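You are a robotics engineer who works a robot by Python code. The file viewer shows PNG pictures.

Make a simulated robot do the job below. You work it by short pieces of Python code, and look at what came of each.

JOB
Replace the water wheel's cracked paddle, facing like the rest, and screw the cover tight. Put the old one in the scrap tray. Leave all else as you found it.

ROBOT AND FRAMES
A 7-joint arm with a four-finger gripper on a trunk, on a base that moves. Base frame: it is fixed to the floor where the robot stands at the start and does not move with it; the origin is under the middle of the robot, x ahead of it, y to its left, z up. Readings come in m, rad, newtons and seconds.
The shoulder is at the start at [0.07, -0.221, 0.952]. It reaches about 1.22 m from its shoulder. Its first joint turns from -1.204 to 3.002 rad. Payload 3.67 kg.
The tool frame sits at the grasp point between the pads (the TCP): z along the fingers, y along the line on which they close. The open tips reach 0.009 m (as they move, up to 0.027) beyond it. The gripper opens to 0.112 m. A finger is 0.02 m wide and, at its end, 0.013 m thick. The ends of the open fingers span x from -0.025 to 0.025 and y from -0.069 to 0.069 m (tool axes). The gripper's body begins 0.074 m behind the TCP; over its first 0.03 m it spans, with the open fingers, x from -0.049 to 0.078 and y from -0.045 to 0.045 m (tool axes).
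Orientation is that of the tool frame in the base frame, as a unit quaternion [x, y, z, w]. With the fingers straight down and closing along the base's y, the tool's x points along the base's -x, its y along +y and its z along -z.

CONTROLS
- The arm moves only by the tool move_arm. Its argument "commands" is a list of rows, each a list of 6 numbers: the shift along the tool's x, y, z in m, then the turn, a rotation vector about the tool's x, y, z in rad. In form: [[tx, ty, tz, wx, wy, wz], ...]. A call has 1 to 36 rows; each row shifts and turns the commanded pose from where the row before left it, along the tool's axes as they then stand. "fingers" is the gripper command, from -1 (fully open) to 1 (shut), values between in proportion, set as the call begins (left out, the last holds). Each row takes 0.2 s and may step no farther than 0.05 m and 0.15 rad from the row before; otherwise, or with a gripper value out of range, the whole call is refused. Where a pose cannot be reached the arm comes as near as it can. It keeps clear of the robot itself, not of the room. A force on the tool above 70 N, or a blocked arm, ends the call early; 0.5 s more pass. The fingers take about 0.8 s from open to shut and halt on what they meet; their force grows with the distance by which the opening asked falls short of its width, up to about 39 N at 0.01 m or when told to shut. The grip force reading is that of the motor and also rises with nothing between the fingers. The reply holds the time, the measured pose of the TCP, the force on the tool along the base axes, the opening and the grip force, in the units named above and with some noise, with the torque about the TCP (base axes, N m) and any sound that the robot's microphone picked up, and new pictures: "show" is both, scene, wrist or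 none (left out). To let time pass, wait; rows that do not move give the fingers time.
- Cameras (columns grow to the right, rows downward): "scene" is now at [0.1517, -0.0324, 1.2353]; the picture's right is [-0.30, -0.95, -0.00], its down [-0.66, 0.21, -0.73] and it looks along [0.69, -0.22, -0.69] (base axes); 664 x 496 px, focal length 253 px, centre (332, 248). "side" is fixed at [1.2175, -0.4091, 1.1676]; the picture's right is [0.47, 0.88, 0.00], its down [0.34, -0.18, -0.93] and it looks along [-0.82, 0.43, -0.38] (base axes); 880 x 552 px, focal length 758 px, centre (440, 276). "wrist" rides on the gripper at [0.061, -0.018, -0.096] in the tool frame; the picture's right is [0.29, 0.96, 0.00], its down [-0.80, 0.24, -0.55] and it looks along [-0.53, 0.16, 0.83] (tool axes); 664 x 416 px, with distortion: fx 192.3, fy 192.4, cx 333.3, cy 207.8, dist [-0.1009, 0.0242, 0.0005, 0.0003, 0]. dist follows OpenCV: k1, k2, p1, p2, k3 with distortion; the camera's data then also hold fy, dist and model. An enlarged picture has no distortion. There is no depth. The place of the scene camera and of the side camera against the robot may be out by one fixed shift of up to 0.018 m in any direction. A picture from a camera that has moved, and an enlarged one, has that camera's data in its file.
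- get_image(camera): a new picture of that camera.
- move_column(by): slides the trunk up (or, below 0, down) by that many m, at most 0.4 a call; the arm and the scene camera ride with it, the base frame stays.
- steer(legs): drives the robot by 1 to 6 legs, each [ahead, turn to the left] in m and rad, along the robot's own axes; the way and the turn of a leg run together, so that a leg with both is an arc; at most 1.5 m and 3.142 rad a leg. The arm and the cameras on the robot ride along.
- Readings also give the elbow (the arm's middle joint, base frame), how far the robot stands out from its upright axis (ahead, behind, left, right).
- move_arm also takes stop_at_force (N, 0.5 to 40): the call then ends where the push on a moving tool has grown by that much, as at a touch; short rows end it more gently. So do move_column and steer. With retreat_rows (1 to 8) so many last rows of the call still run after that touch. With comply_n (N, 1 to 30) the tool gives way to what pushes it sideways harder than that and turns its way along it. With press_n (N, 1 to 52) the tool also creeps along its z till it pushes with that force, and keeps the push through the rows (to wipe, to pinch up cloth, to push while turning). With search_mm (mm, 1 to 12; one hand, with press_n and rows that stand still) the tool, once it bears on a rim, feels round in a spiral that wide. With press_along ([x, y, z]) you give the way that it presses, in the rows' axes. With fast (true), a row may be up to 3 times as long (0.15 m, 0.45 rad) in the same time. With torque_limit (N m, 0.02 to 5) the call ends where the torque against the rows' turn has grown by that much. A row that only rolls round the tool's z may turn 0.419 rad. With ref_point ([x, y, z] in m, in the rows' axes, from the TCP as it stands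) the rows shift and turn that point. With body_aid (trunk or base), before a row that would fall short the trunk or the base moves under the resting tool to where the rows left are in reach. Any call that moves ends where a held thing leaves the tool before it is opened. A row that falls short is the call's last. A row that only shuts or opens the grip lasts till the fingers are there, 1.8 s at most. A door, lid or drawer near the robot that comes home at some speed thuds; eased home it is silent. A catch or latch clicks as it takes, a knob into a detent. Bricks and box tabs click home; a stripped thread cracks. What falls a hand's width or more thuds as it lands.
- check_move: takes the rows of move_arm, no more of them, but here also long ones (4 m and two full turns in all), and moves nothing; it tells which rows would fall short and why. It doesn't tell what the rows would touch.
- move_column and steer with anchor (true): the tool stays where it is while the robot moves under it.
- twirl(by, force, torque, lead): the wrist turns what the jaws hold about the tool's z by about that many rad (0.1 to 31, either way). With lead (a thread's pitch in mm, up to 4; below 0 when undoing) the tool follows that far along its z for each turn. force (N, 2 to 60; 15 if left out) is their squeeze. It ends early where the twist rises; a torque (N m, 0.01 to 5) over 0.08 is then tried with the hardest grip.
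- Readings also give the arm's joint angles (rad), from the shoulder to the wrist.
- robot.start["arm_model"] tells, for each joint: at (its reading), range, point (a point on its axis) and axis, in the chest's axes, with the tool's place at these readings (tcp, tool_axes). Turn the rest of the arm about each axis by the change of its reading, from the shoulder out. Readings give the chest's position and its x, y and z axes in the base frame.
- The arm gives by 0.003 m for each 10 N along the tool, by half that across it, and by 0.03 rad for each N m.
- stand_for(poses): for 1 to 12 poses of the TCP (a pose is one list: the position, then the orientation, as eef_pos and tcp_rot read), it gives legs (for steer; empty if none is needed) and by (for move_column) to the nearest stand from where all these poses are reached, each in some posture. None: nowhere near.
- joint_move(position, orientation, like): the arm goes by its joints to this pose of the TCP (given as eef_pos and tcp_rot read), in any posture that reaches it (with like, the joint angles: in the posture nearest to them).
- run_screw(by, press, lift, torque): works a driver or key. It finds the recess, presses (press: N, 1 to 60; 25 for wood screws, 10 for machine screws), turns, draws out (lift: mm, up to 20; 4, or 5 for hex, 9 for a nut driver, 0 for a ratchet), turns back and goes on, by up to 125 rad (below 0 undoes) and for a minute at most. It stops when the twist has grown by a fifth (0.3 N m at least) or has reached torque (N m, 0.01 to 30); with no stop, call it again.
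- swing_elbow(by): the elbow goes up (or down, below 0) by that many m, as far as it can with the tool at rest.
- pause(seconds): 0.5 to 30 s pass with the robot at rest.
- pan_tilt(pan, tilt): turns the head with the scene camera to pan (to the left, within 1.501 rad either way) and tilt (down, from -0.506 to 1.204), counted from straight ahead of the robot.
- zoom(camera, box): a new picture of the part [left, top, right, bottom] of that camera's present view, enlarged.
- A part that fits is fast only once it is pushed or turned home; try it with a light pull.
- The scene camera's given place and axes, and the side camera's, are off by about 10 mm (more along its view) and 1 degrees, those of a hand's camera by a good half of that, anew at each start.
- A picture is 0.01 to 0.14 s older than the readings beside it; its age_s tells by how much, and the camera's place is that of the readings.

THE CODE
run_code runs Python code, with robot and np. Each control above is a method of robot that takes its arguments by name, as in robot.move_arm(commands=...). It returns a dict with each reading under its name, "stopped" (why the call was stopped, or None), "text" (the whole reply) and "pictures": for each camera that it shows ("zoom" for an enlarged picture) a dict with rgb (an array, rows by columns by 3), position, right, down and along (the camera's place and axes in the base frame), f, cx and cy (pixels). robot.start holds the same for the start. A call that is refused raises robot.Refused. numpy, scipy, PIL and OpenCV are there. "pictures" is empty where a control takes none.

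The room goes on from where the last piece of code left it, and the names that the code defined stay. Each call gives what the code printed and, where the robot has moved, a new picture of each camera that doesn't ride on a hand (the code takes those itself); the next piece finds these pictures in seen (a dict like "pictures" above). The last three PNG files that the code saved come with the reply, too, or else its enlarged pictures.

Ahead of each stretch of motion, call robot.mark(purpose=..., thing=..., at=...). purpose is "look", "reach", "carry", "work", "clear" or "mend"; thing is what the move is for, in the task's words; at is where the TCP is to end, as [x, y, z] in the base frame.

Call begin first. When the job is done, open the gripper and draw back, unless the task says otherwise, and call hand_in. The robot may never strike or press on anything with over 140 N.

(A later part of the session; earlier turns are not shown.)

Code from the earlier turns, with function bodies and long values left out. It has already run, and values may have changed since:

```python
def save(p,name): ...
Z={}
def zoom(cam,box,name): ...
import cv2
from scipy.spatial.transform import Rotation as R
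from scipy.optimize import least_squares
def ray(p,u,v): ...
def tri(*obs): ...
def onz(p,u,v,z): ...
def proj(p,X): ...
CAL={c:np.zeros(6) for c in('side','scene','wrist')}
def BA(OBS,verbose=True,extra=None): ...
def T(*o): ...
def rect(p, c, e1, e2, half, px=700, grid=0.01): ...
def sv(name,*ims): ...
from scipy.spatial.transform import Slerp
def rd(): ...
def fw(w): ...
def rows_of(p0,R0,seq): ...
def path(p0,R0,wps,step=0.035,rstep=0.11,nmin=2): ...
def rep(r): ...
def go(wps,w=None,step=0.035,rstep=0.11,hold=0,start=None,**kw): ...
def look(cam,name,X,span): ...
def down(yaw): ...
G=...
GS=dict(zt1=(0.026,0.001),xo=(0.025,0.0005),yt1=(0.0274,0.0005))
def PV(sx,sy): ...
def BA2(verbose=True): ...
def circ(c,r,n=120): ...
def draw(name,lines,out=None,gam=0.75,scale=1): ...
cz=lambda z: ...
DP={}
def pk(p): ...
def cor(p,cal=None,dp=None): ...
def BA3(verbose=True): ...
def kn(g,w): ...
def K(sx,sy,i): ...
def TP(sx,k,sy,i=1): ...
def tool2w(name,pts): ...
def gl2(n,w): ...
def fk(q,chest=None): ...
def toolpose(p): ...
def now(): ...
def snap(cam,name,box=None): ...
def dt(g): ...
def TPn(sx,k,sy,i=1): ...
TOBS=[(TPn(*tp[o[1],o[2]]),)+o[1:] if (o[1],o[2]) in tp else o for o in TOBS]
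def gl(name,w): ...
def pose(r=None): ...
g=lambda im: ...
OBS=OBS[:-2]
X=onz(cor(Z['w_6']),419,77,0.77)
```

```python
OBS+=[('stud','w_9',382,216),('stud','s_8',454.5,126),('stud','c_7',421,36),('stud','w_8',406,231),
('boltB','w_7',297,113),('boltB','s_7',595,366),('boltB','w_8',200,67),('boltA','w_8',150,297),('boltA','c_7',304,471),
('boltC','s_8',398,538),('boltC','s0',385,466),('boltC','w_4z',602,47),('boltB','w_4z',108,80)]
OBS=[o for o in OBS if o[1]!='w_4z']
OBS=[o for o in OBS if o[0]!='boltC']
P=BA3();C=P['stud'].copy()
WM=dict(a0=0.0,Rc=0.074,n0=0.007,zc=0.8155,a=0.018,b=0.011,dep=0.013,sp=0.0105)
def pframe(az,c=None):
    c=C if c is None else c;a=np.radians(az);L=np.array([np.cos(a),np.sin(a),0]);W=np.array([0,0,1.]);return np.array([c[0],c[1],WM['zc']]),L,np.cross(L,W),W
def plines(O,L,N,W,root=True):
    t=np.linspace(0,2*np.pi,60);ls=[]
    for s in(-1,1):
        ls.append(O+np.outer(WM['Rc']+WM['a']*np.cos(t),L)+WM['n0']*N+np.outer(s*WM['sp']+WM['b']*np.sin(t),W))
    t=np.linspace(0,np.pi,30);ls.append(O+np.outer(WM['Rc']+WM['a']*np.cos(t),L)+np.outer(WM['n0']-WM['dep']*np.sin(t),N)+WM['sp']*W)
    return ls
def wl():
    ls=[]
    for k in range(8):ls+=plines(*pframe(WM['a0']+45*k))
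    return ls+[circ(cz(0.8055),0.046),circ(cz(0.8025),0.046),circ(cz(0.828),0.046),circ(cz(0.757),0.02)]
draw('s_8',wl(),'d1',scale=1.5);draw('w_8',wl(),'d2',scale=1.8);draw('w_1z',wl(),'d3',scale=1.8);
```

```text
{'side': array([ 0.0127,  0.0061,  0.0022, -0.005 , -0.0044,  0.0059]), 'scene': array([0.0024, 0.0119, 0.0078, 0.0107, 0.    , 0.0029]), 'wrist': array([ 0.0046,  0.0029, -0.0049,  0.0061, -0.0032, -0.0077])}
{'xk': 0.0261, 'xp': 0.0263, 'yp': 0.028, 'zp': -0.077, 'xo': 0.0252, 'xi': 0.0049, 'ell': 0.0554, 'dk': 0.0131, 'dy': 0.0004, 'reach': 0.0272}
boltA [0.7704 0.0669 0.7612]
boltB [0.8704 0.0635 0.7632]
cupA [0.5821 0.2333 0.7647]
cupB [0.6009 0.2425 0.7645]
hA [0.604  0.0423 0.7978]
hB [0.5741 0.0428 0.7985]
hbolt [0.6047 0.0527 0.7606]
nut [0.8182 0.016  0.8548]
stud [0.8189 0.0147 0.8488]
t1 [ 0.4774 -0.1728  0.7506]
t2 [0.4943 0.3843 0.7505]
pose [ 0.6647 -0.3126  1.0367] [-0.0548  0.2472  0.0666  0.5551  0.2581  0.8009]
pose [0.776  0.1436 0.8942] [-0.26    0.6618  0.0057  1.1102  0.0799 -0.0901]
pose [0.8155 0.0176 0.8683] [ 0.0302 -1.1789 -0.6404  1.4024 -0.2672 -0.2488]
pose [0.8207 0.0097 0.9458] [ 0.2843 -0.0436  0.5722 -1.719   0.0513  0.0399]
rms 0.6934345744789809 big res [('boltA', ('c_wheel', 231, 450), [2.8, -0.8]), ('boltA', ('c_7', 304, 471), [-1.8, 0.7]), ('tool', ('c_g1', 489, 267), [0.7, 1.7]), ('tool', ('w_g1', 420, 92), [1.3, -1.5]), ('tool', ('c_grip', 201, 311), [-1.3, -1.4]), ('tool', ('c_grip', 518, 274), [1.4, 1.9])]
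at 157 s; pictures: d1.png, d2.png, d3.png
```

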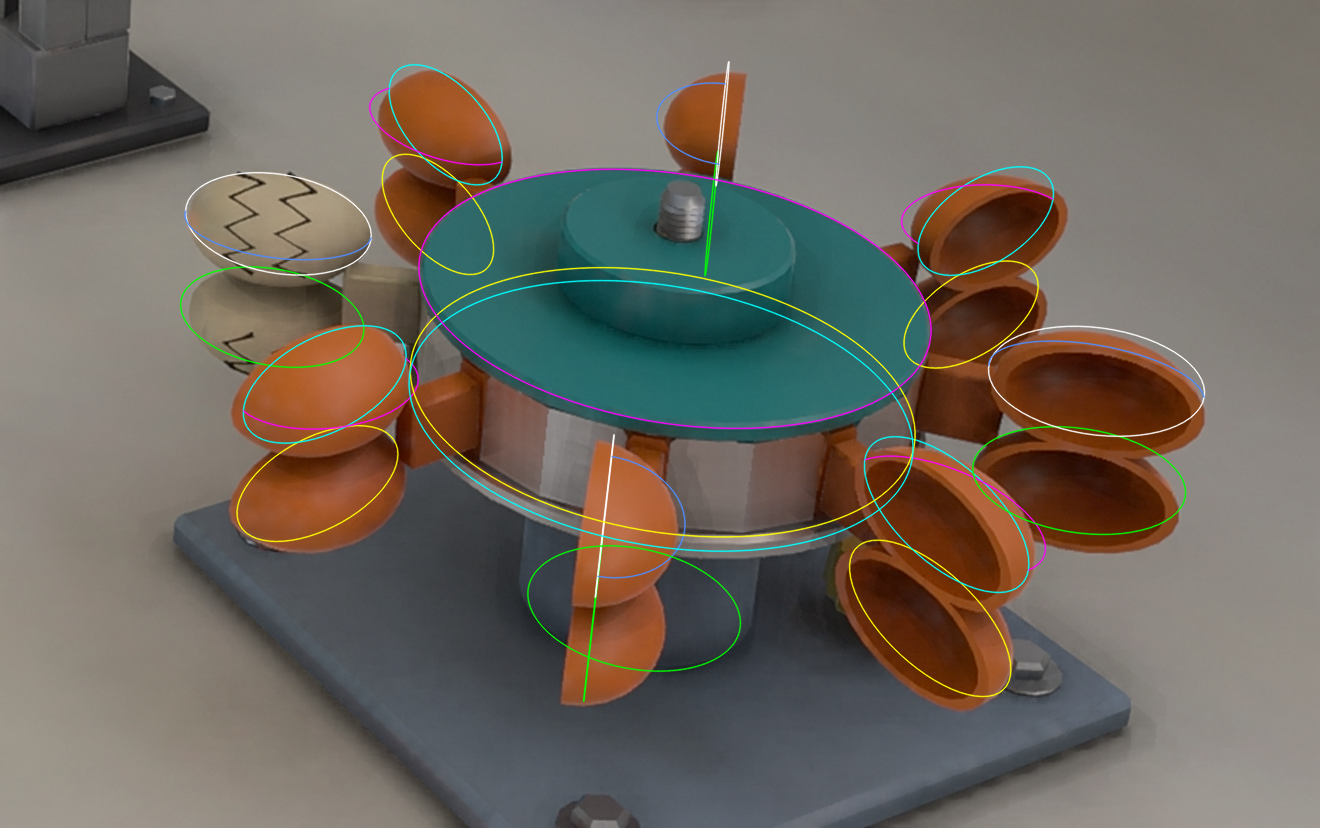

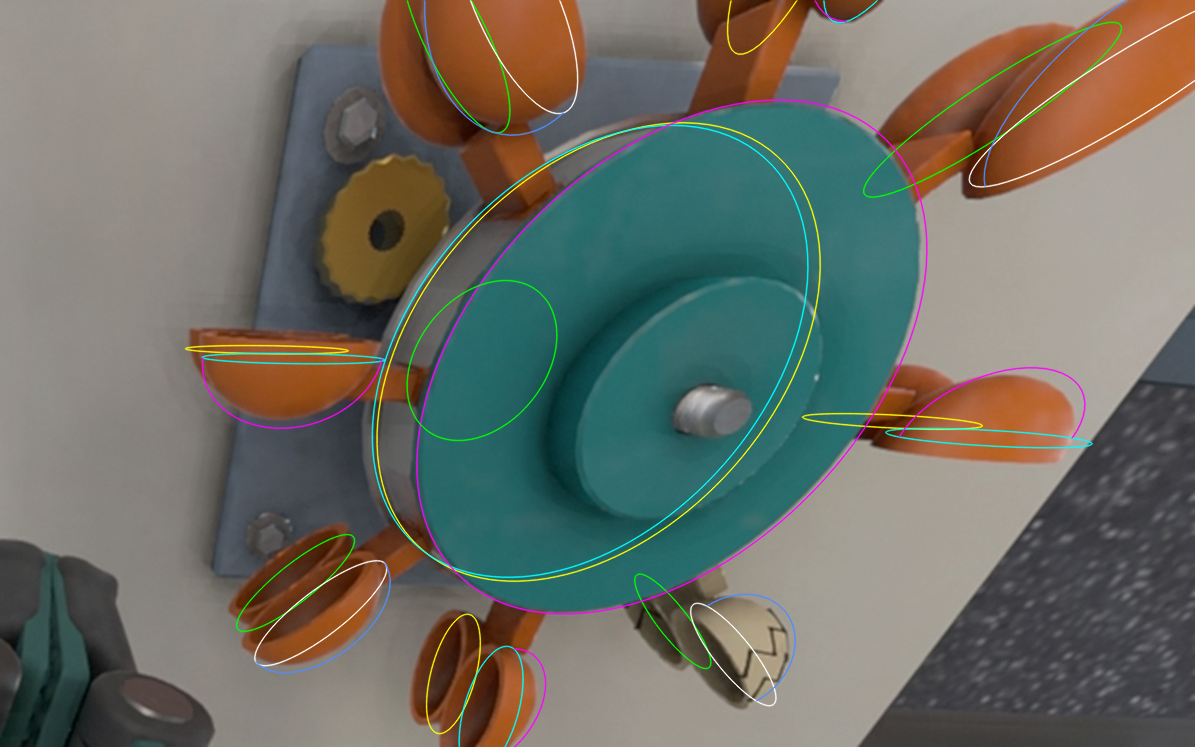

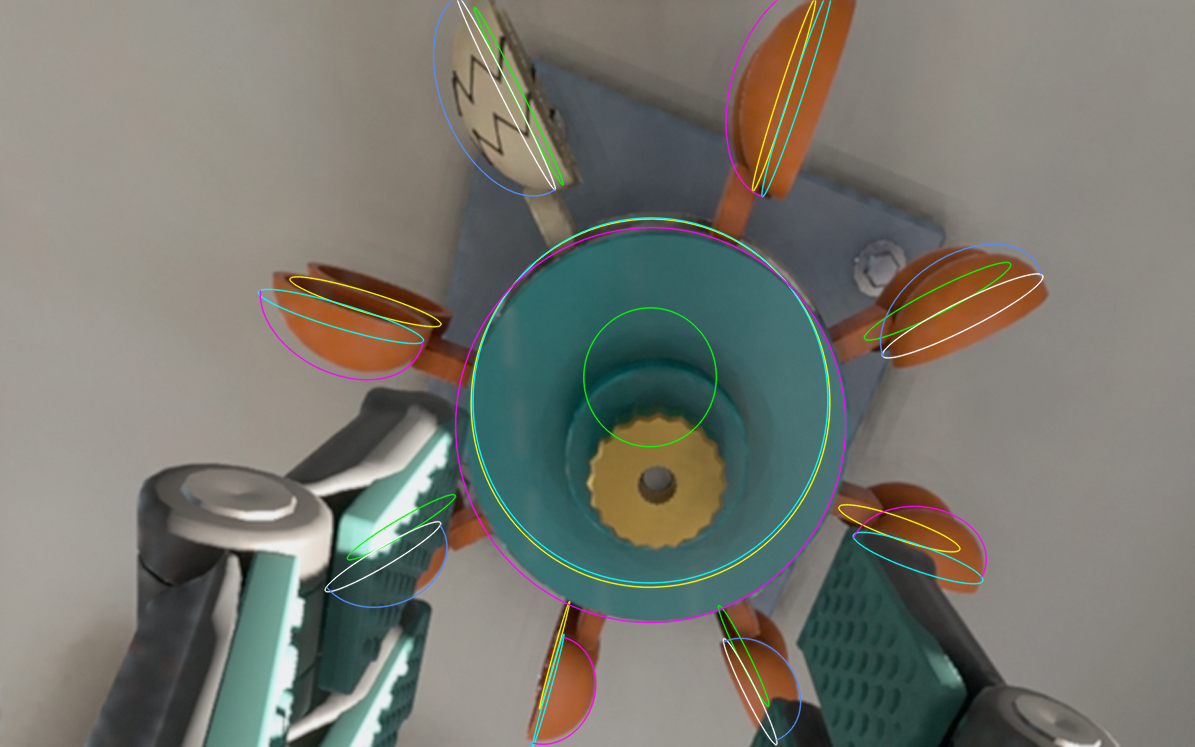

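```python
from scipy.spatial import ConvexHull
from scipy import ndimage as ndi
import inspect
POSESIG={}
PRI=[lambda P:(P['stud'][:2]-P['nut'][:2])/0.0002]
def BA4(verbose=True):
    ids=sorted({o[0] for o in OBS});cams=list(CAL);gk=list(G)
    X0=[tri(*[(cor(Z[o[1]]),o[2],o[3]) for o in OBS if o[0]==i])[0] for i in ids]
    names={o[1] for o in OBS+TOBS};pks=sorted({pk(Z[n]) for n in names})
    x0=np.r_[np.concatenate([CAL[c] for c in cams]),[G[k] for k in gk],np.ravel(X0),np.concatenate([DP.get(k,np.zeros(6)) for k in pks])];ng=len(gk);n1=18+ng+3*len(ids)
    sig={'side':[.012,.012,.015,.015,.015,.015],'scene':[.012,.012,.015,.015,.015,.015],'wrist':[.004,.004,.005,.008,.008,.008]}
    TR={n:R.from_quat(Z[n]['eef'][1]).as_matrix() for n in names};PK={n:pk(Z[n]) for n in names}
    def f(x):
        cal={c:x[6*i:6*i+6] for i,c in enumerate(cams)};g=dict(zip(gk,x[18:18+ng]));P=dict(zip(ids,x[18+ng:n1].reshape(-1,3)));dp=dict(zip(pks,x[n1:].reshape(-1,6)))
        cc={n:cor(Z[n],cal,dp) for n in names};r=[]
        for o in OBS+TOBS:
            p=cc[o[1]]
            if isinstance(o[0],str):X=P[o[0]]
            else:
                d=dp[PK[o[1]]];v=TR[o[1]]@np.array(o[0](g));X=Z[o[1]]['eef'][0]+d[:3]+v+np.cross(d[3:],v)
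            d=np.linalg.norm(X-p['position']);s=np.hypot(1.5,(0.0007 if p['cam']=='scene' else 0.0002)*p['f']/d)
            r+=list((proj(p,X)[0]-o[2:4])/s)
        for c in cams:r+=list(cal[c]/sig[c])
        for k,(m,s) in GS.items():r.append((g[k]-m)/s)
        for k in pks:r+=list(dp[k]/[.0006,.0006,.0006,.002,.002,.002]/POSESIG.get(k,1))
        for pr in PRI:r+=list(pr(P))
        return np.array(r)
    s=least_squares(f,x0,loss='soft_l1',f_scale=2,x_scale=0.001,max_nfev=20)
    for i,c in enumerate(cams):CAL[c]=s.x[6*i:6*i+6]
    G.update(zip(gk,s.x[18:18+ng]));P=dict(zip(ids,s.x[18+ng:n1].reshape(-1,3)));DP.update(zip(pks,s.x[n1:].reshape(-1,6)))
    if verbose:
        print(CAL);print({k:round(float(v),4) for k,v in G.items()});print({k:v.round(4).tolist() for k,v in P.items()})
        for k in pks:print('pose',np.array(k[:3]),(DP[k]*1000).round(1))
        A=OBS+TOBS;r=f(s.x)[:2*len(A)].reshape(-1,2);print('rms',np.sqrt((r**2).mean()),'big res',[(o[0] if isinstance(o[0],str) else 'tool',o[1:],e.round(1).tolist()) for o,e in zip(A,r) if np.linalg.norm(e)>1.8])
    return P
POSESIG[pk(Z['w_8'])]=2.5
OBS=[o for o in OBS if o[:2]!=('boltA','c_wheel')]
PRI.append(lambda P:[(P['boltA'][2]-P['boltB'][2])/0.0004,(P['hA'][2]-P['hB'][2])/0.0003])
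P=BA4();C=P['stud'].copy()
def omask(p):
    h=cv2.cvtColor(np.ascontiguousarray(p['rgb']),cv2.COLOR_RGB2HSV)
    return (h[:,:,0]<15)&(h[:,:,0]>3)&(h[:,:,1]>135)
def edgepts(p,m=None,sub=3):
    m=omask(p) if m is None else m
    m=ndi.binary_fill_holes(ndi.binary_opening(m,iterations=1))
    cs,_=cv2.findContours(cv2.resize(m.astype(np.uint8),None,fx=2,fy=2,interpolation=cv2.INTER_NEAREST),cv2.RETR_EXTERNAL,cv2.CHAIN_APPROX_NONE)
    E=np.vstack([c[:,0,:] for c in cs if len(c)>80])/2-0.25;H,W=m.shape
    E=E[(E[:,0]>2)&(E[:,1]>2)&(E[:,0]<W-3)&(E[:,1]<H-3)]
    return E[::2*sub]
_t=np.linspace(0,2*np.pi,32,endpoint=False);_ph=np.radians([0,12,24,36,48,60,75,89])
_U=np.array([[np.cos(t)*np.cos(h),np.sin(h),np.sin(t)*np.cos(h)] for t in _t for h in _ph])
def cups(w): return [np.c_[w['Rc']+w['a']*_U[:,0],w['n0']-w['dep']*_U[:,1],s*w['sp']+w['b']*_U[:,2]] for s in(-1,1)]
def sdf_hulls(E,hulls):
    return np.min([np.max(E@h[:,:2].T+h[:,2],axis=1) for h in hulls],axis=0)
def fitwheel(names,free,w0):
    EE={n:edgepts(Z[n],sub=4) for n in names};cc={n:cor(Z[n]) for n in names}
    def f(x):
        w=dict(w0);w.update(zip(free,x));r=[]
        for n in names:
            hs=[]
            for k in range(8):
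                a=np.radians(w['a0']*1000+45*k);L=np.array([np.cos(a),np.sin(a),0]);B=np.array([L,np.cross(L,[0,0,1]),[0,0,1]])
                for cp in cups(w):hs.append(ConvexHull(proj(cc[n],np.array([w['x'],w['y'],w['zc']])+cp@B)).equations)
            r.append(sdf_hulls(EE[n],hs))
        return np.concatenate(r)
    x=np.array([w0[k] for k in free])
    for fs in(4,1.2): s=least_squares(f,x,loss='cauchy',f_scale=fs,x_scale=0.001,diff_step=None,max_nfev=20);x=s.x
    w=dict(w0);w.update(zip(free,x));return w,np.median(np.abs(f(x)))
w0=dict(WM,x=C[0],y=C[1],a0=-0.0022,zc=0.8137)
w1,e=fitwheel(['s_8','w_8','w_1z','c_wheel'],['a0','x','y','zc','Rc','n0','a','b','dep','sp'],w0);print({k:round(float(v),4) for k,v in w1.items()},e)
for n in['s_8','w_8','w_1z','c_wheel']:
    w2,e=fitwheel([n],['a0','x','y'],w1);print(n,[round(float(w2[k]),4) for k in('a0','x','y')],e)
```

```text
{'side': array([ 0.0119,  0.0067,  0.0018, -0.0038, -0.0029,  0.0061]), 'scene': array([ 0.0033,  0.0098,  0.0065,  0.0066, -0.0017,  0.0033]), 'wrist': array([ 0.0045,  0.0029, -0.0052,  0.0065, -0.0016, -0.0075])}
{'xk': 0.0263, 'xp': 0.0263, 'yp': 0.028, 'zp': -0.0772, 'xo': 0.0252, 'xi': 0.005, 'ell': 0.0555, 'dk': 0.0132, 'dy': 0.0006, 'reach': 0.0272}
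{'boltA': [0.7698, 0.0676, 0.7618], 'boltB': [0.8696, 0.0652, 0.762], 'cupA': [0.5818, 0.2348, 0.7649], 'cupB': [0.6005, 0.2439, 0.7646], 'hA': [0.6039, 0.0429, 0.7983], 'hB': [0.5734, 0.0438, 0.7984], 'hbolt': [0.6043, 0.0536, 0.7607], 'nut': [0.8182, 0.0164, 0.8548], 'stud': [0.8181, 0.0163, 0.8486], 't1': [0.4769, -0.1722, 0.7508], 't2': [0.4937, 0.3865, 0.7509]}
pose [ 0.6647 -0.3126  1.0367] [-0.1  0.2  0.1  0.5 -0.1  0.1]
pose [0.776  0.1436 0.8942] [-1.5  2.6  0.1  2.5  1.6  2.1]
pose [0.8155 0.0176 0.8683] [-0.  -0.8 -0.7  1.5 -0.2 -0.4]
pose [0.8207 0.0097 0.9458] [ 0.3  0.2  0.6 -1.4  0.3  0.1]
rms 0.5703773085335148 big res []
{'a0': -0.0028, 'Rc': 0.0741, 'n0': 0.0067, 'zc': 0.8126, 'a': 0.0178, 'b': 0.0109, 'dep': 0.0146, 'sp': 0.0104, 'x': 0.818, 'y': 0.0166} 1.5596245405825968
s_8 [-0.0028, 0.8178, 0.0165] 1.4562550423596576
w_8 [-0.0026, 0.818, 0.0162] 0.9606759328269305
w_1z [-0.0026, 0.8188, 0.0168] 0.9509920162663263
c_wheel [-0.0027, 0.8174, 0.0168] 1.3312137506030695
at 157 s; pictures: none, as the robot has not moved
```

```python
WM.update(a0=-2.7,Rc=0.074,n0=0.007,zc=0.8127,a=0.018,b=0.011,dep=0.0143,sp=0.0105);C=np.array([0.818,0.0165,0.8486])
cz=lambda z:[C[0],C[1],z]
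for z in(0.771,0.773,0.775):print(onz(cor(Z['w_7']),324,225,z))
print('plate corner',T(('s_8',752,465),('w_8',171,26)),T(('s_7',727,428),('w_7',238,34)))
NF=onz(cor(Z['w_7']),324,225,0.773)
ls=[circ(NF,0.015),circ(NF,0.004),circ(NF-[0,0,0.012],0.015),circ(cz(0.8035),0.047),circ(cz(0.8005),0.047),circ(cz(0.757),0.022),circ(cz(0.8255),0.046),circ(cz(0.8225),0.044)]
for k in(0,1,2):ls+=plines(*pframe(WM['a0']+45*k))
draw('w_7',ls,'d1',scale=1.5);draw('s_7',ls,'d2',scale=1.3);draw('c_7',ls,'d3',scale=1.5);
d=NF-C;print('R,az',np.hypot(*d[:2]),np.degrees(np.arctan2(d[1],d[0])))
```

```text
[0.8481 0.0564 0.771 ]
[0.848  0.0572 0.773 ]
[0.848 0.058 0.775]
plate corner (array([0.8835, 0.0785, 0.7558]), [0.0005, 0.0005]) (array([0.8835, 0.0792, 0.7552]), [0.0005, 0.0005])
R,az 0.05059018406562058 53.565892116243134
at 157 s; pictures: d1.png, d2.png, d3.png
```

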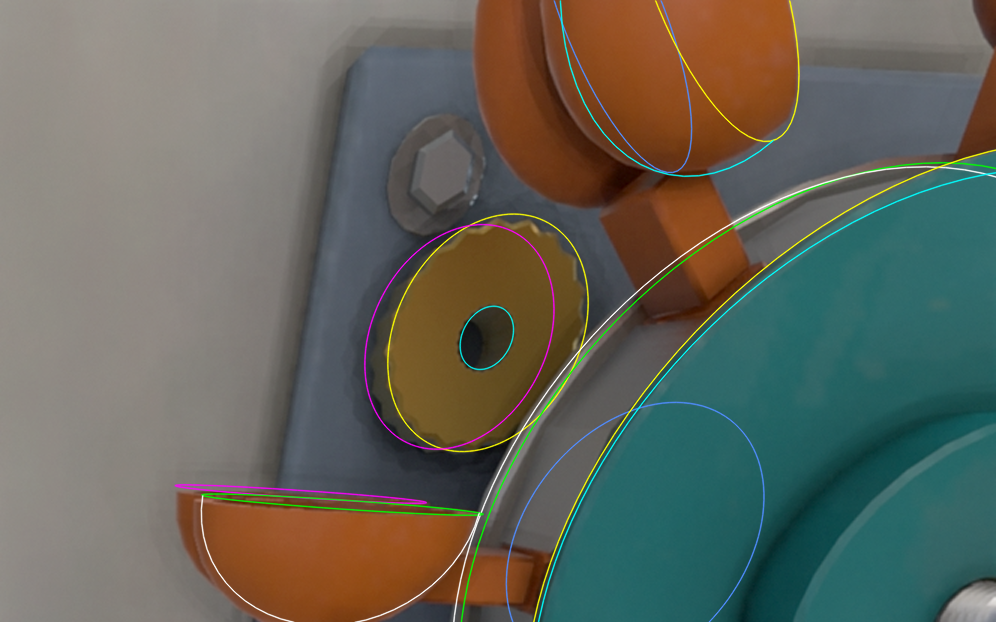

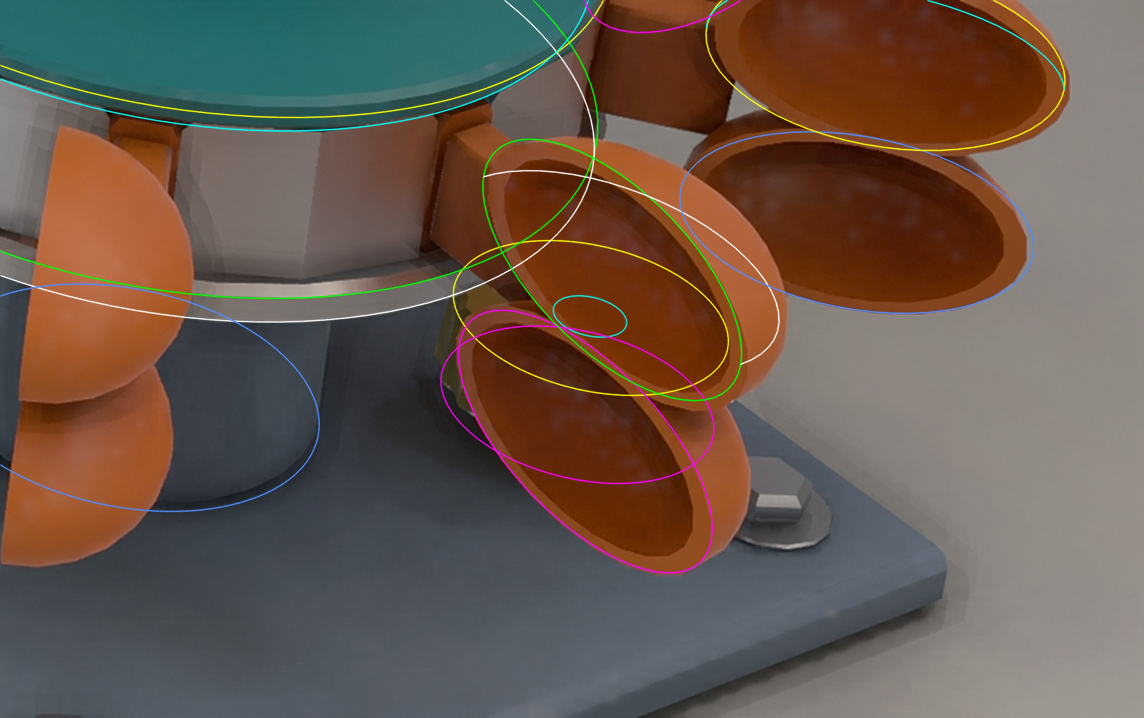

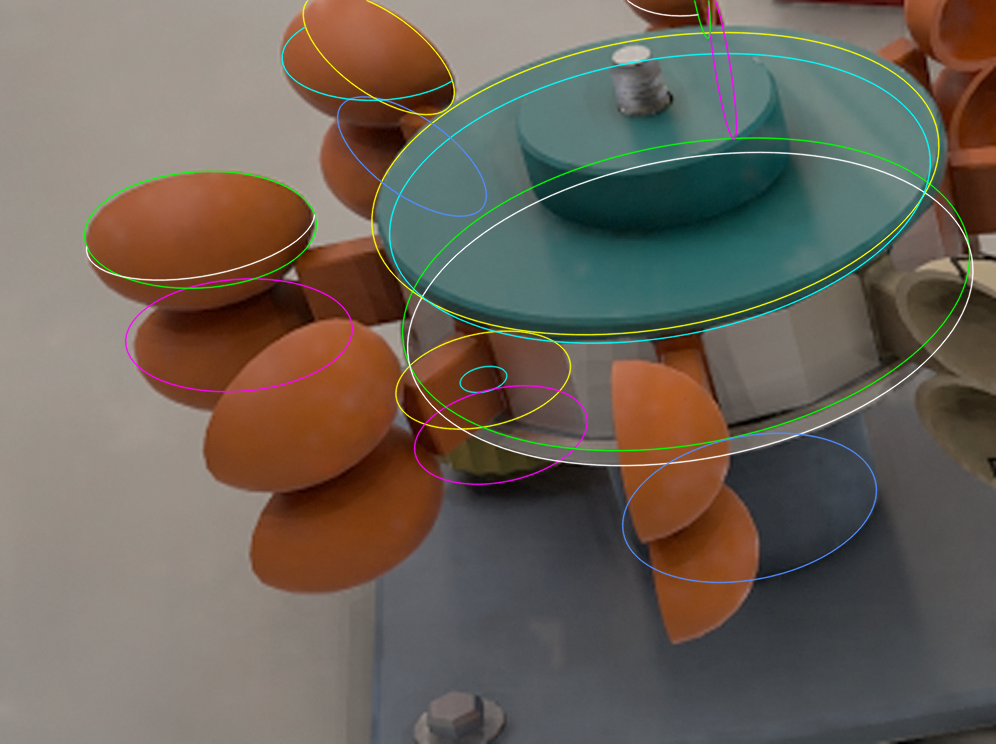

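```python
NF=np.array([0.8477,0.0570,0.7727]);TZ=0.7508
def sbox(Q,h):
    q=np.abs(Q)-h;return np.linalg.norm(np.maximum(q,0),axis=1)+np.minimum(q.max(1),0)
def scyl(X,c,r,z0,z1):
    q=np.c_[np.hypot(X[:,0]-c[0],X[:,1]-c[1])-r,np.abs(X[:,2]-(z0+z1)/2)-(z1-z0)/2];return np.linalg.norm(np.maximum(q,0),axis=1)+np.minimum(q.max(1),0)
def spaddle(X,az):
    O,L,N,W=pframe(az);Q=(X-O)@np.c_[L,N,W]
    q=np.c_[Q[:,0]-WM['Rc'],np.minimum(Q[:,1]-WM['n0'],0),np.abs(Q[:,2])-WM['sp']];r=np.array([WM['a'],WM['dep'],WM['b']])
    k0=np.linalg.norm(q/r,axis=1);k1=np.linalg.norm(q/r**2,axis=1)+1e-9;e=k0*(k0-1)/k1;h=Q[:,1]-WM['n0']
    d=np.where(h>0,np.hypot(np.maximum(e,0),h),np.maximum(e,h))
    return np.minimum(d,sbox(Q-[0.055,0,0],np.array([0.012,0.0032,0.007])))
def env(X,cover=True,skip=(),parts=False):
    D={'table':np.where((X[:,0]>0.465)&(X[:,1]>-0.185),X[:,2]-TZ,1),'plate':sbox(X-[0.8195,0.0165,TZ],np.array([0.0645,0.0635,0.0062])),
     'post':scyl(X,C,0.023,0.75,0.81),'flange':scyl(X,C,0.047,0.8003,0.8037),'hub':scyl(X,C,0.0445,0.803,0.8225),'stud':scyl(X,C,0.004,0.8,0.849),
     'holder':np.minimum(sbox(X-[0.5885,0.0305,0.775],np.array([0.017,0.017,0.024])),sbox(X-[0.5885,0.026,TZ],np.array([0.03,0.04,0.007])))}
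    if cover:D['cover']=np.minimum(scyl(X,C,0.046,0.8225,0.828),scyl(X,C,0.021,0.82,0.8395))
    for b in([0.8696,0.0652],[0.7698,0.0676],[0.7675,-0.0325],[0.8675,-0.035]):
        D['bolt%.3f%.3f'%tuple(b)]=np.minimum(scyl(X,b,0.005,0.75,0.7625),scyl(X,b,0.008,0.75,0.7585))
    for k in range(8):
        if k not in skip:D['pad%d'%k]=spaddle(X,WM['a0']+45*k)
    if parts:return D
    return np.min(list(D.values()),axis=0)
from functools import lru_cache
def bsurf(lo,hi,st):
    ax=[np.linspace(a,b,max(2,int(round((b-a)/st))+1)) for a,b in zip(lo,hi)];M=np.stack(np.meshgrid(*ax,indexing='ij'),-1)
    m=np.zeros(M.shape[:3],bool);m[[0,-1]]=1;m[:,[0,-1]]=1;m[:,:,[0,-1]]=1;return M[m]
@lru_cache(None)
def gpts(w,st=0.004):
    y,z=kn(G,w);d=dt(G);out=[]
    D=bsurf([0.005,w/2,z+0.008],[0.025,w/2+0.013,z+d],st);D=D[~((D[:,2]>z+d-0.002)&(D[:,1]>w/2+0.0105))];out.append(D)
    out.append(np.array([[x,w/2+0.013+0.006*(1-s/0.025),z+s] for x in np.linspace(0.005,0.025,5) for s in np.linspace(0.005,0.025,5)]))
    out.append(np.array([[x,y+0.0095*np.cos(a),z+0.0095*np.sin(a)] for x in np.linspace(0.004,0.0255,6) for a in np.linspace(0,6.283,14)]+[[0.0265,y,z]]))
    u=np.array([0,G['yp']-y,G['zp']-z]);u/=np.linalg.norm(u);n=np.array([0,u[2],-u[1]]);n*=-np.sign(n[1])
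    B=bsurf([0.005,-0.007,0.008],[0.025,0.0128,0.045],st*1.3);out.append(np.array([0,y,z])+np.outer(B[:,0],[1,0,0])+np.outer(B[:,1],n)+np.outer(B[:,2],u))
    A=np.vstack(out);A=np.vstack([A*[sx,sy,1] for sx in(-1,1) for sy in(-1,1)])
    body=[bsurf([-0.033,-0.045,-0.14],[0.033,0.045,-0.074],0.011),bsurf([-0.027,-0.039,-0.075],[0.027,0.039,-0.066],0.011),bsurf([-0.05,-0.025,-0.125],[-0.03,0.025,-0.074],0.01),bsurf([0.055,-0.045,-0.135],[0.098,0.0,-0.086],0.012)]
    sp=np.array([[np.cos(a)*np.cos(b),np.sin(a)*np.cos(b),np.sin(b)] for a in np.linspace(0,6.283,17) for b in np.linspace(-1.2,1.2,7)])
    body+=[sp*0.046+[0,0,-0.2215],np.array([[0.036*np.cos(a),0.036*np.sin(a),zz] for a in np.linspace(0,6.283,17) for zz in(-0.15,-0.165,-0.18)])]
    return np.vstack([A]+body)
def clear(p,Rt,w,det=False,**kw):
    X=p+Rt.apply(gpts(round(w,4)))
    if det:
        D=env(X,parts=True,**kw);return sorted([(round(float(v.min())*1000,1),k) for k,v in D.items()])[:5]
    return env(X,**kw).min()
def toolR(az,lean,roll=0,side=1):
    # back of the tool leans toward azimuth az; camera on the outer (side=1) or inner side; roll tips the closing axis
    a=np.radians(az);h=np.array([np.cos(a),np.sin(a),0]);t=np.radians(lean);b=h*np.sin(t)+np.array([0,0,np.cos(t)])
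    z=-b;x=side*(h*np.cos(t)-np.array([0,0,np.sin(t)]));return R.from_rotvec(h*np.radians(roll))*R.from_matrix(np.c_[x,np.cross(z,x),z])
import time
def gpose(x,side=1):
    az,lean,roll,u,v=x;Rt=toolR(az,lean,roll,side)
    c=NF-[0,0,0.004]   # point of the nut's axis, u from the pad's inner edge and v from its tip
    return c-Rt.apply([side*(-0.025+u/1000),0,0.0272-v/1000]),Rt
def score(x,wo=0.036):
    p,Rt=gpose(x);return min(clear(p,Rt,wo),clear(p,Rt,0.027))
from scipy.optimize import minimize
t0=time.time();rng=np.random.default_rng(0);res=[]
for az in(20,30,40,50,60,70,80,90,100):
  for lean in(0,10,20,30):
    for u in(1,4):
      x=[az,lean,0,u,1];res.append((score(x),x))
res.sort(key=lambda a:-a[0]);[print(round(a*1000,1),x,clear(*gpose(x),0.036,True)) for a,x in res[:10]];print(time.time()-t0)
```

```text
-0.5 [20, 10, 0, 1, 1] [(-0.2, 'flange'), (2.5, 'hub'), (3.7, 'pad0'), (3.9, 'cover'), (4.9, 'pad1')]
-0.5 [20, 20, 0, 1, 1] [(-0.4, 'plate'), (0.3, 'table'), (4.9, 'flange'), (5.1, 'pad1'), (6.9, 'pad0')]
-0.9 [20, 20, 0, 4, 1] [(-0.4, 'plate'), (1.3, 'table'), (1.9, 'flange'), (4.9, 'pad1'), (5.3, 'hub')]
-0.9 [30, 10, 0, 4, 1] [(0.6, 'flange'), (2.0, 'pad2'), (2.9, 'pad1'), (3.8, 'hub'), (5.1, 'cover')]
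-1.1 [30, 10, 0, 1, 1] [(3.1, 'pad1'), (3.6, 'flange'), (4.5, 'pad2'), (5.1, 'plate'), (6.7, 'hub')]
-1.2 [30, 20, 0, 4, 1] [(0.1, 'plate'), (1.3, 'table'), (3.1, 'pad1'), (6.2, 'bolt0.8700.065'), (6.2, 'flange')]
-1.3 [30, 20, 0, 1, 1] [(-0.4, 'plate'), (0.3, 'table'), (3.0, 'pad1'), (6.7, 'bolt0.8700.065'), (9.1, 'flange')]
-1.6 [20, 10, 0, 4, 1] [(-1.6, 'flange'), (-0.4, 'hub'), (0.9, 'cover'), (2.6, 'pad0'), (4.5, 'pad1')]
-2.5 [30, 0, 0, 1, 1] [(-2.5, 'pad2'), (-1.0, 'cover'), (-0.2, 'flange'), (0.0, 'hub'), (3.0, 'pad1')]
-3.0 [40, 10, 0, 1, 1] [(-1.8, 'pad2'), (1.1, 'pad1'), (5.1, 'plate'), (5.9, 'bolt0.8700.065'), (6.7, 'flange')]
1.0188744068145752
at 157 s; pictures: none, as the robot has not moved
```

```python
from scipy.optimize import differential_evolution
def gpose(x,side=1):
    az,lean,roll,u,v,s=x;Rt=toolR(az,lean,roll,side)
    c=NF-[0,0,0.003]
    return c-Rt.apply([side*(-0.025+u/1000),s/1000,0.0272-v/1000]),Rt
def score(x,wo=0.036,wc=0.028):
    p,Rt=gpose(x);p2,_=gpose(list(x[:5])+[0])
    return min(clear(p,Rt,wo),clear(p2,Rt,wc))
for umin in(0,2,4):
  for azr in((-10,55),(55,130)):
    s=differential_evolution(lambda x:-score(x),[azr,(-5,60),(-30,30),(umin,18),(0,10),(-1.5,1.5)],popsize=8,maxiter=35,seed=1,polish=False,tol=0)
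    print(umin,round(-s.fun*1000,1),s.x.round(1),clear(*gpose(s.x),0.036,True),clear(*gpose(list(s.x[:5])+[0]),0.028,True)[:2])
```

```text
0 3.6 [35.4  7.8 11.1  1.4  0.1  1.5] [(3.7, 'pad2'), (3.9, 'pad0'), (4.1, 'plate'), (4.5, 'flange'), (5.2, 'bolt0.8700.065')] [(3.6, 'pad1'), (3.9, 'bolt0.8700.065')]
0 0.7 [55.1 -1.5 22.   0.3  0.1  1.1] [(0.8, 'pad0'), (1.3, 'bolt0.8700.065'), (2.1, 'cover'), (2.5, 'flange'), (2.6, 'pad2')] [(0.7, 'bolt0.8700.065'), (0.7, 'pad1')]
2 3.6 [34.6  8.8 10.4  2.1  0.4  1.2] [(3.6, 'plate'), (3.7, 'pad0'), (3.9, 'pad2'), (4.1, 'flange'), (4.8, 'bolt0.8700.065')] [(3.6, 'pad1'), (3.7, 'bolt0.8700.065')]
2 0.2 [55.2  4.2 21.9  5.   0.1 -0. ] [(0.2, 'bolt0.8700.065'), (0.5, 'flange'), (0.8, 'plate'), (2.2, 'cover'), (2.9, 'pad0')] [(0.3, 'flange'), (0.4, 'bolt0.8700.065')]
4 2.9 [33.  12.1  8.4  4.   0.1  1.3] [(3.1, 'flange'), (3.2, 'plate'), (3.4, 'pad2'), (4.5, 'bolt0.8700.065'), (4.6, 'pad0')] [(2.9, 'flange'), (2.9, 'pad1')]
4 0.3 [55.   5.1 21.2  5.4  0.1  0.6] [(0.3, 'bolt0.8700.065'), (0.8, 'flange'), (0.9, 'plate'), (2.8, 'cover'), (3.0, 'pad2')] [(0.3, 'bolt0.8700.065'), (0.4, 'flange')]
at 157 s; pictures: none, as the robot has not moved
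```

```python
def overlap(p,Rt,side=1):
    y=Rt.apply([0,1,0]);yh=y*[1,1,0];yh/=np.linalg.norm(yh);out=[]
    for sg in(-1,1):
        top=NF+sg*0.015*yh-[0,0,0.0007]
        Q=Rt.inv().apply(top-np.outer(np.linspace(0,0.011,45),[0,0,1])-p)
        u=side*Q[:,0]+0.025;v=0.0272-Q[:,2]
        out.append((v[0]*1000,u[0]*1000,u[8]*1000))
    return np.array(out)
def ev(x,det=False):
    az,lean,roll,u,v,s,wo=x;wo=round(wo)/1000;p,Rt=gpose(x[:6])
    m=[]
    for w in(wo,0.028):
        D=env(p+Rt.apply(gpts(w)),parts=True);m.append({k:float(a.min())*1000 for k,a in D.items()})
    soft=lambda k:1.3 if k in('plate','table') or k.startswith('bolt') else 0
    cl=min(a+soft(k) for d in m for k,a in d.items())
    gap=(wo*1000-30*np.cos(np.radians(roll)))/2-abs(s)-0.6*abs(roll)/10
    ov=overlap(p,Rt)
    if det: print(' x',np.round(x,1),'gap',round(gap,1),'overlap v,u',ov.round(1).tolist(),[sorted([(round(a,1),k) for k,a in d.items()])[:5] for d in m])
    return min(cl,gap+0.5,ov[:,0].min()*0.55,ov[:,1:].min()*0.75)
for seed in(1,2,3):
    s=differential_evolution(lambda x:-ev(x),[(15,50),(3,35),(-5,15),(2,14),(0,8),(-2,9),(32,50)],popsize=9,maxiter=60,seed=seed,polish=False,tol=0)
    print(round(-s.fun,2));ev(s.x,True)
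```

```text
2.56
 x [32.  12.3  3.5  4.1  3.3 -2.  38.9] gap 2.4 overlap v,u [[4.7, 3.8, 4.3], [6.4, 3.4, 3.9]] [[(2.0, 'plate'), (3.0, 'flange'), (3.1, 'pad0'), (3.5, 'pad2'), (4.2, 'table')], [(1.3, 'plate'), (2.6, 'pad1'), (2.8, 'flange'), (3.2, 'bolt0.8700.065'), (4.4, 'table')]]
2.59
 x [32.9 11.6  3.9  4.1  3.5 -2.  39.4] gap 2.3 overlap v,u [[4.7, 3.9, 4.3], [6.7, 3.5, 3.9]] [[(2.0, 'plate'), (2.8, 'pad2'), (2.9, 'pad0'), (3.0, 'flange'), (4.4, 'table')], [(1.4, 'plate'), (2.6, 'flange'), (2.7, 'pad1'), (2.9, 'bolt0.8700.065'), (4.6, 'table')]]
2.57
 x [33.1 11.6  3.9  4.1  3.5 -2.  38.7] gap 2.3 overlap v,u [[4.8, 3.9, 4.3], [6.7, 3.4, 3.8]] [[(2.0, 'plate'), (2.6, 'pad2'), (3.1, 'flange'), (3.1, 'pad0'), (4.4, 'table')], [(1.4, 'plate'), (2.6, 'pad1'), (2.7, 'flange'), (2.9, 'bolt0.8700.065'), (4.6, 'table')]]
at 157 s; pictures: none, as the robot has not moved
```

```python
for seed in(1,2,3):
    s=differential_evolution(lambda x:-ev(x),[(15,50),(3,35),(-8,12),(2,14),(0,8),(-9,0),(34,52)],popsize=9,maxiter=70,seed=seed,polish=False,tol=0)
    print(round(-s.fun,2));ev(s.x,True)
```

```text
2.85
 x [32.4 14.3 -0.   4.5  3.  -4.2 43. ] gap 2.3 overlap v,u [[5.2, 3.9, 4.4], [5.2, 3.9, 4.4]] [[(2.9, 'pad0'), (2.9, 'pad2'), (3.1, 'plate'), (3.4, 'flange'), (5.2, 'table')], [(1.6, 'plate'), (2.9, 'flange'), (2.9, 'pad1'), (4.8, 'table'), (5.8, 'bolt0.8700.065')]]
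2.82
 x [32.6 14.3  0.1  4.4  2.9 -4.1 43.2] gap 2.4 overlap v,u [[5.1, 3.9, 4.4], [5.2, 3.9, 4.4]] [[(2.8, 'pad2'), (3.0, 'pad0'), (3.1, 'plate'), (3.6, 'flange'), (5.1, 'table')], [(1.5, 'plate'), (2.9, 'pad1'), (3.0, 'flange'), (4.7, 'table'), (5.6, 'bolt0.8700.065')]]
2.79
 x [32.6 14.6  0.   4.7  2.9 -4.2 43.4] gap 2.3 overlap v,u [[5.1, 4.1, 4.6], [5.1, 4.1, 4.6]] [[(2.8, 'pad2'), (3.0, 'pad0'), (3.0, 'plate'), (3.5, 'flange'), (5.1, 'table')], [(1.5, 'plate'), (2.9, 'flange'), (2.9, 'pad1'), (4.7, 'table'), (5.7, 'bolt0.8700.065')]]
at 157 s; pictures: none, as the robot has not moved
```

```python
xg=[32.4,14.3,0,4.5,3.2,-4.2];pg,Rg=gpose(xg);print(pg,Rg.as_quat())
def hd(az,el=0): a,e=np.radians([az,el]);return np.array([np.cos(a)*np.cos(e),np.sin(a)*np.cos(e),np.sin(e)])
for az in(32,38,42,46):
  for el in(0,20,40,60,75):
    print(az,el,[round(clear(pg+hd(az,el)*d,Rg,0.043)*1000,1) for d in(0.003,0.006,0.01,0.015,0.02,0.03,0.04,0.05,0.07)],'closed',[round(clear(pg+hd(az,el)*d,Rg,0.028)*1000,1) for d in(0.005,0.01,0.02,0.03,0.04,0.06)])
p0,R0=pose()
pre=pg+hd(40,40)*0.045
rows,seq=path(p0,R0,[([0.87,0.135,0.885],Slerp([0,1],R.concatenate([R0,Rg]))(0.6)),(pre,Rg),(pg,Rg)])
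print(robot.check_move(commands=rows)['text'],[round(clear(p,r,0.043)*1000) for p,r in seq])
```

```text
[0.8717 0.0673 0.7879] [ 0.9528  0.2768 -0.1195  0.0347]
32 0 [np.float64(3.7), np.float64(4.7), np.float64(4.9), np.float64(4.9), np.float64(4.9), np.float64(4.9), np.float64(4.9), np.float64(4.9), np.float64(4.9)] closed [np.float64(2.6), np.float64(3.3), np.float64(4.6), np.float64(4.6), np.float64(4.6), np.float64(4.6)]
32 20 [np.float64(4.2), np.float64(4.5), np.float64(5.2), np.float64(6.9), np.float64(9.5), np.float64(13.1), np.float64(14.7), np.float64(16.3), np.float64(24.0)] closed [np.float64(3.0), np.float64(3.0), np.float64(4.3), np.float64(5.8), np.float64(7.3), np.float64(12.9)]
32 40 [np.float64(4.0), np.float64(3.6), np.float64(4.0), np.float64(5.6), np.float64(7.8), np.float64(11.9), np.float64(13.0), np.float64(14.3), np.float64(17.6)] closed [np.float64(2.8), np.float64(2.7), np.float64(3.5), np.float64(4.5), np.float64(5.6), np.float64(8.3)]
32 60 [np.float64(3.6), np.float64(3.0), np.float64(3.2), np.float64(4.6), np.float64(6.4), np.float64(10.4), np.float64(11.1), np.float64(12.0), np.float64(13.7)] closed [np.float64(2.7), np.float64(2.8), np.float64(2.8), np.float64(3.0), np.float64(3.7), np.float64(5.4)]
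32 75 [np.float64(3.2), np.float64(2.7), np.float64(2.9), np.float64(3.7), np.float64(3.6), np.float64(4.1), np.float64(6.4), np.float64(10.3), np.float64(11.8)] closed [np.float64(2.9), np.float64(2.9), np.float64(2.7), np.float64(2.7), np.float64(2.8), np.float64(2.9)]
38 0 [np.float64(3.7), np.float64(4.4), np.float64(4.9), np.float64(4.9), np.float64(4.9), np.float64(4.9), np.float64(4.9), np.float64(4.9), np.float64(4.9)] closed [np.float64(2.3), np.float64(2.2), np.float64(2.7), np.float64(3.4), np.float64(4.3), np.float64(4.6)]
38 20 [np.float64(4.5), np.float64(5.0), np.float64(6.0), np.float64(8.1), np.float64(9.8), np.float64(10.2), np.float64(10.8), np.float64(11.5), np.float64(19.5)] closed [np.float64(2.5), np.float64(2.0), np.float64(2.4), np.float64(2.9), np.float64(3.4), np.float64(9.5)]
38 40 [np.float64(4.2), np.float64(4.1), np.float64(4.7), np.float64(6.6), np.float64(9.1), np.float64(9.5), np.float64(9.8), np.float64(10.4), np.float64(12.4)] closed [np.float64(2.4), np.float64(1.9), np.float64(1.9), np.float64(2.1), np.float64(2.4), np.float64(3.5)]
38 60 [np.float64(3.8), np.float64(3.3), np.float64(3.7), np.float64(5.3), np.float64(7.3), np.float64(8.9), np.float64(9.0), np.float64(9.4), np.float64(10.1)] closed [np.float64(2.4), np.float64(2.3), np.float64(1.8), np.float64(1.5), np.float64(1.6), np.float64(2.3)]
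38 75 [np.float64(3.3), np.float64(2.9), np.float64(3.2), np.float64(3.6), np.float64(3.5), np.float64(3.9), np.float64(6.2), np.float64(8.9), np.float64(10.0)] closed [np.float64(2.7), np.float64(2.6), np.float64(2.2), np.float64(1.9), np.float64(1.7), np.float64(1.2)]
42 0 [np.float64(3.7), np.float64(4.3), np.float64(4.9), np.float64(4.9), np.float64(4.9), np.float64(4.9), np.float64(4.9), np.float64(4.9), np.float64(4.9)] closed [np.float64(2.0), np.float64(1.5), np.float64(1.3), np.float64(1.3), np.float64(1.5), np.float64(4.6)]
42 20 [np.float64(4.6), np.float64(5.3), np.float64(6.6), np.float64(8.6), np.float64(8.4), np.float64(8.2), np.float64(8.2), np.float64(8.2), np.float64(17.1)] closed [np.float64(2.2), np.float64(1.3), np.float64(1.0), np.float64(0.9), np.float64(0.8), np.float64(8.4)]
42 40 [np.float64(4.3), np.float64(4.4), np.float64(5.2), np.float64(7.3), np.float64(8.3), np.float64(7.9), np.float64(7.6), np.float64(7.7), np.float64(8.9)] closed [np.float64(2.2), np.float64(1.4), np.float64(0.9), np.float64(0.5), np.float64(0.2), np.float64(0.3)]
42 60 [np.float64(3.8), np.float64(3.5), np.float64(4.0), np.float64(5.8), np.float64(7.4), np.float64(7.8), np.float64(7.6), np.float64(7.6), np.float64(7.7)] closed [np.float64(2.3), np.float64(2.0), np.float64(1.1), np.float64(0.5), np.float64(0.2), np.float64(0.2)]
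42 75 [np.float64(3.3), np.float64(3.0), np.float64(3.3), np.float64(3.6), np.float64(3.4), np.float64(3.8), np.float64(6.1), np.float64(8.0), np.float64(8.8)] closed [np.float64(2.6), np.float64(2.5), np.float64(1.9), np.float64(1.4), np.float64(1.0), np.float64(0.2)]
46 0 [np.float64(3.7), np.float64(4.2), np.float64(4.9), np.float64(4.9), np.float64(4.9), np.float64(4.9), np.float64(4.9), np.float64(4.9), np.float64(4.9)] closed [np.float64(1.7), np.float64(0.8), np.float64(0.0), np.float64(-0.6), np.float64(-1.1), np.float64(4.6)]
46 20 [np.float64(4.7), np.float64(5.7), np.float64(7.1), np.float64(7.6), np.float64(7.1), np.float64(6.3), np.float64(5.6), np.float64(5.0), np.float64(15.3)] closed [np.float64(1.8), np.float64(0.7), np.float64(-0.3), np.float64(-1.0), np.float64(-1.7), np.float64(7.7)]
46 40 [np.float64(4.3), np.float64(4.6), np.float64(5.6), np.float64(7.7), np.float64(7.2), np.float64(6.3), np.float64(5.5), np.float64(5.0), np.float64(5.6)] closed [np.float64(1.9), np.float64(0.9), np.float64(-0.2), np.float64(-1.1), np.float64(-1.9), np.float64(-2.6)]
46 60 [np.float64(3.8), np.float64(3.7), np.float64(4.3), np.float64(6.3), np.float64(6.9), np.float64(6.8), np.float64(6.2), np.float64(5.9), np.float64(5.2)] closed [np.float64(2.1), np.float64(1.6), np.float64(0.6), np.float64(-0.5), np.float64(-1.2), np.float64(-1.9)]
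46 75 [np.float64(3.3), np.float64(3.1), np.float64(3.5), np.float64(3.5), np.float64(3.3), np.float64(3.6), np.float64(5.9), np.float64(7.1), np.float64(7.6)] closed [np.float64(2.6), np.float64(2.3), np.float64(1.6), np.float64(0.9), np.float64(0.4), np.float64(-0.3)]
every row is in reach [41, 34, 34, 33, 33, 36, 16, -5, 10, 6, 3]
at 157 s; pictures: scene, side
```

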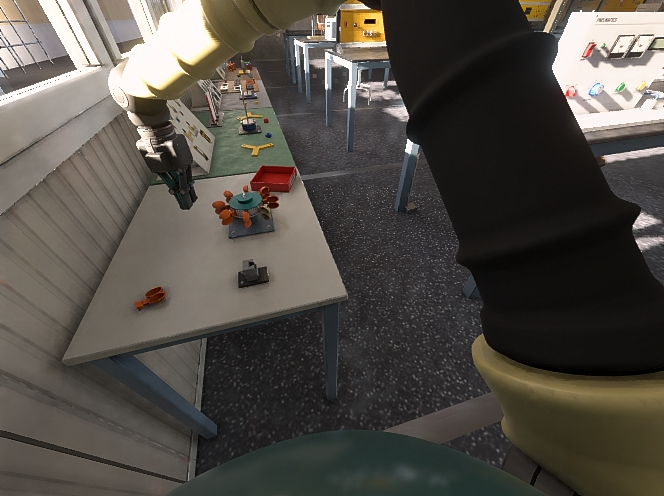

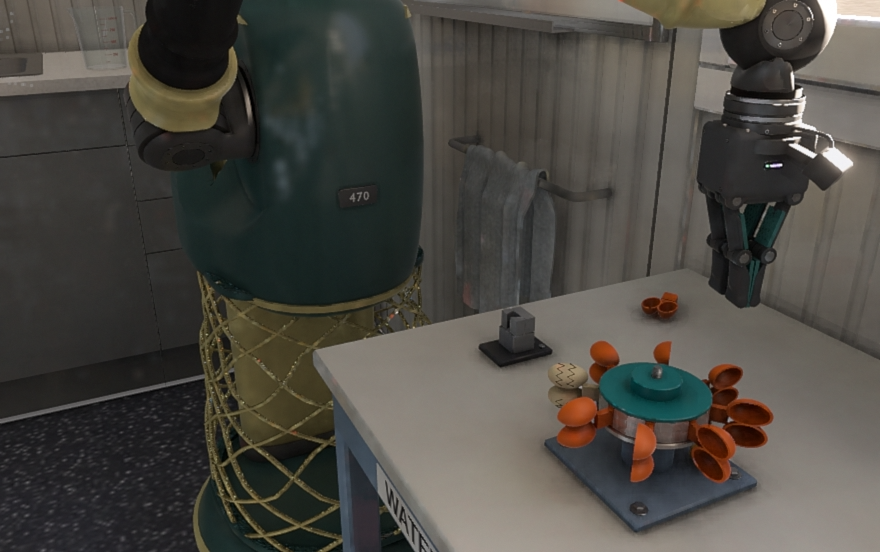

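```python
def dense(p0,R0,seq,w,**kw):
    out=[]
    for p,r in seq:
        sl=Slerp([0,1],R.concatenate([R0,r]));out.append(int(round(1000*min(clear(p0+(p-p0)*s,sl(s),w,**kw) for s in(0.25,0.5,0.75,1)))));p0,R0=p,r
    return out
p0,R0=pose();print(p0)
sl=Slerp([0,1],R.concatenate([R0,Rg]))
pre=pg+hd(33,30)*0.04
wps=[([0.88,0.13,0.89],sl(0.7)),(pg+hd(35,45)*0.08,Rg),(pre,Rg)]
rows,seq=path(p0,R0,wps,step=0.025);d=dense(p0,R0,seq,0.043);print(d,robot.check_move(commands=rows)['text'])
assert min(d)>=8
robot.mark(purpose='mend',thing='fallen cover nut',at=pg.tolist())
go(wps,w=0.043,step=0.025,hold=1)
look('wrist','w_10',NF+[0,0,0.015],0.15);look('side','s_10',[0.87,0.06,0.79],0.16);
```

```text
[0.7759 0.1446 0.8934]
[42, 35, 34, 34, 35, 36, 38, 22, 12, 12, 15, 13] every row is in reach
t 159.8 pos [0.8998, 0.0858, 0.809] rot [0.954, 0.275, -0.118, 0.036] F [0.1, 0.9, 0.3] M [0.0, -0.02, 0.05] w 0.0427 gf 0.0 
 q [1.852, -0.005, 1.093, 0.85, -1.0, -1.663, -2.957] elbow [0.5746, -0.1888, 1.0777] stopped None
  > joints allow a turn about the tool's z of: [6.283, 0.0]
at 160 s; pictures: scene, side, w_10.png, s_10.png
```

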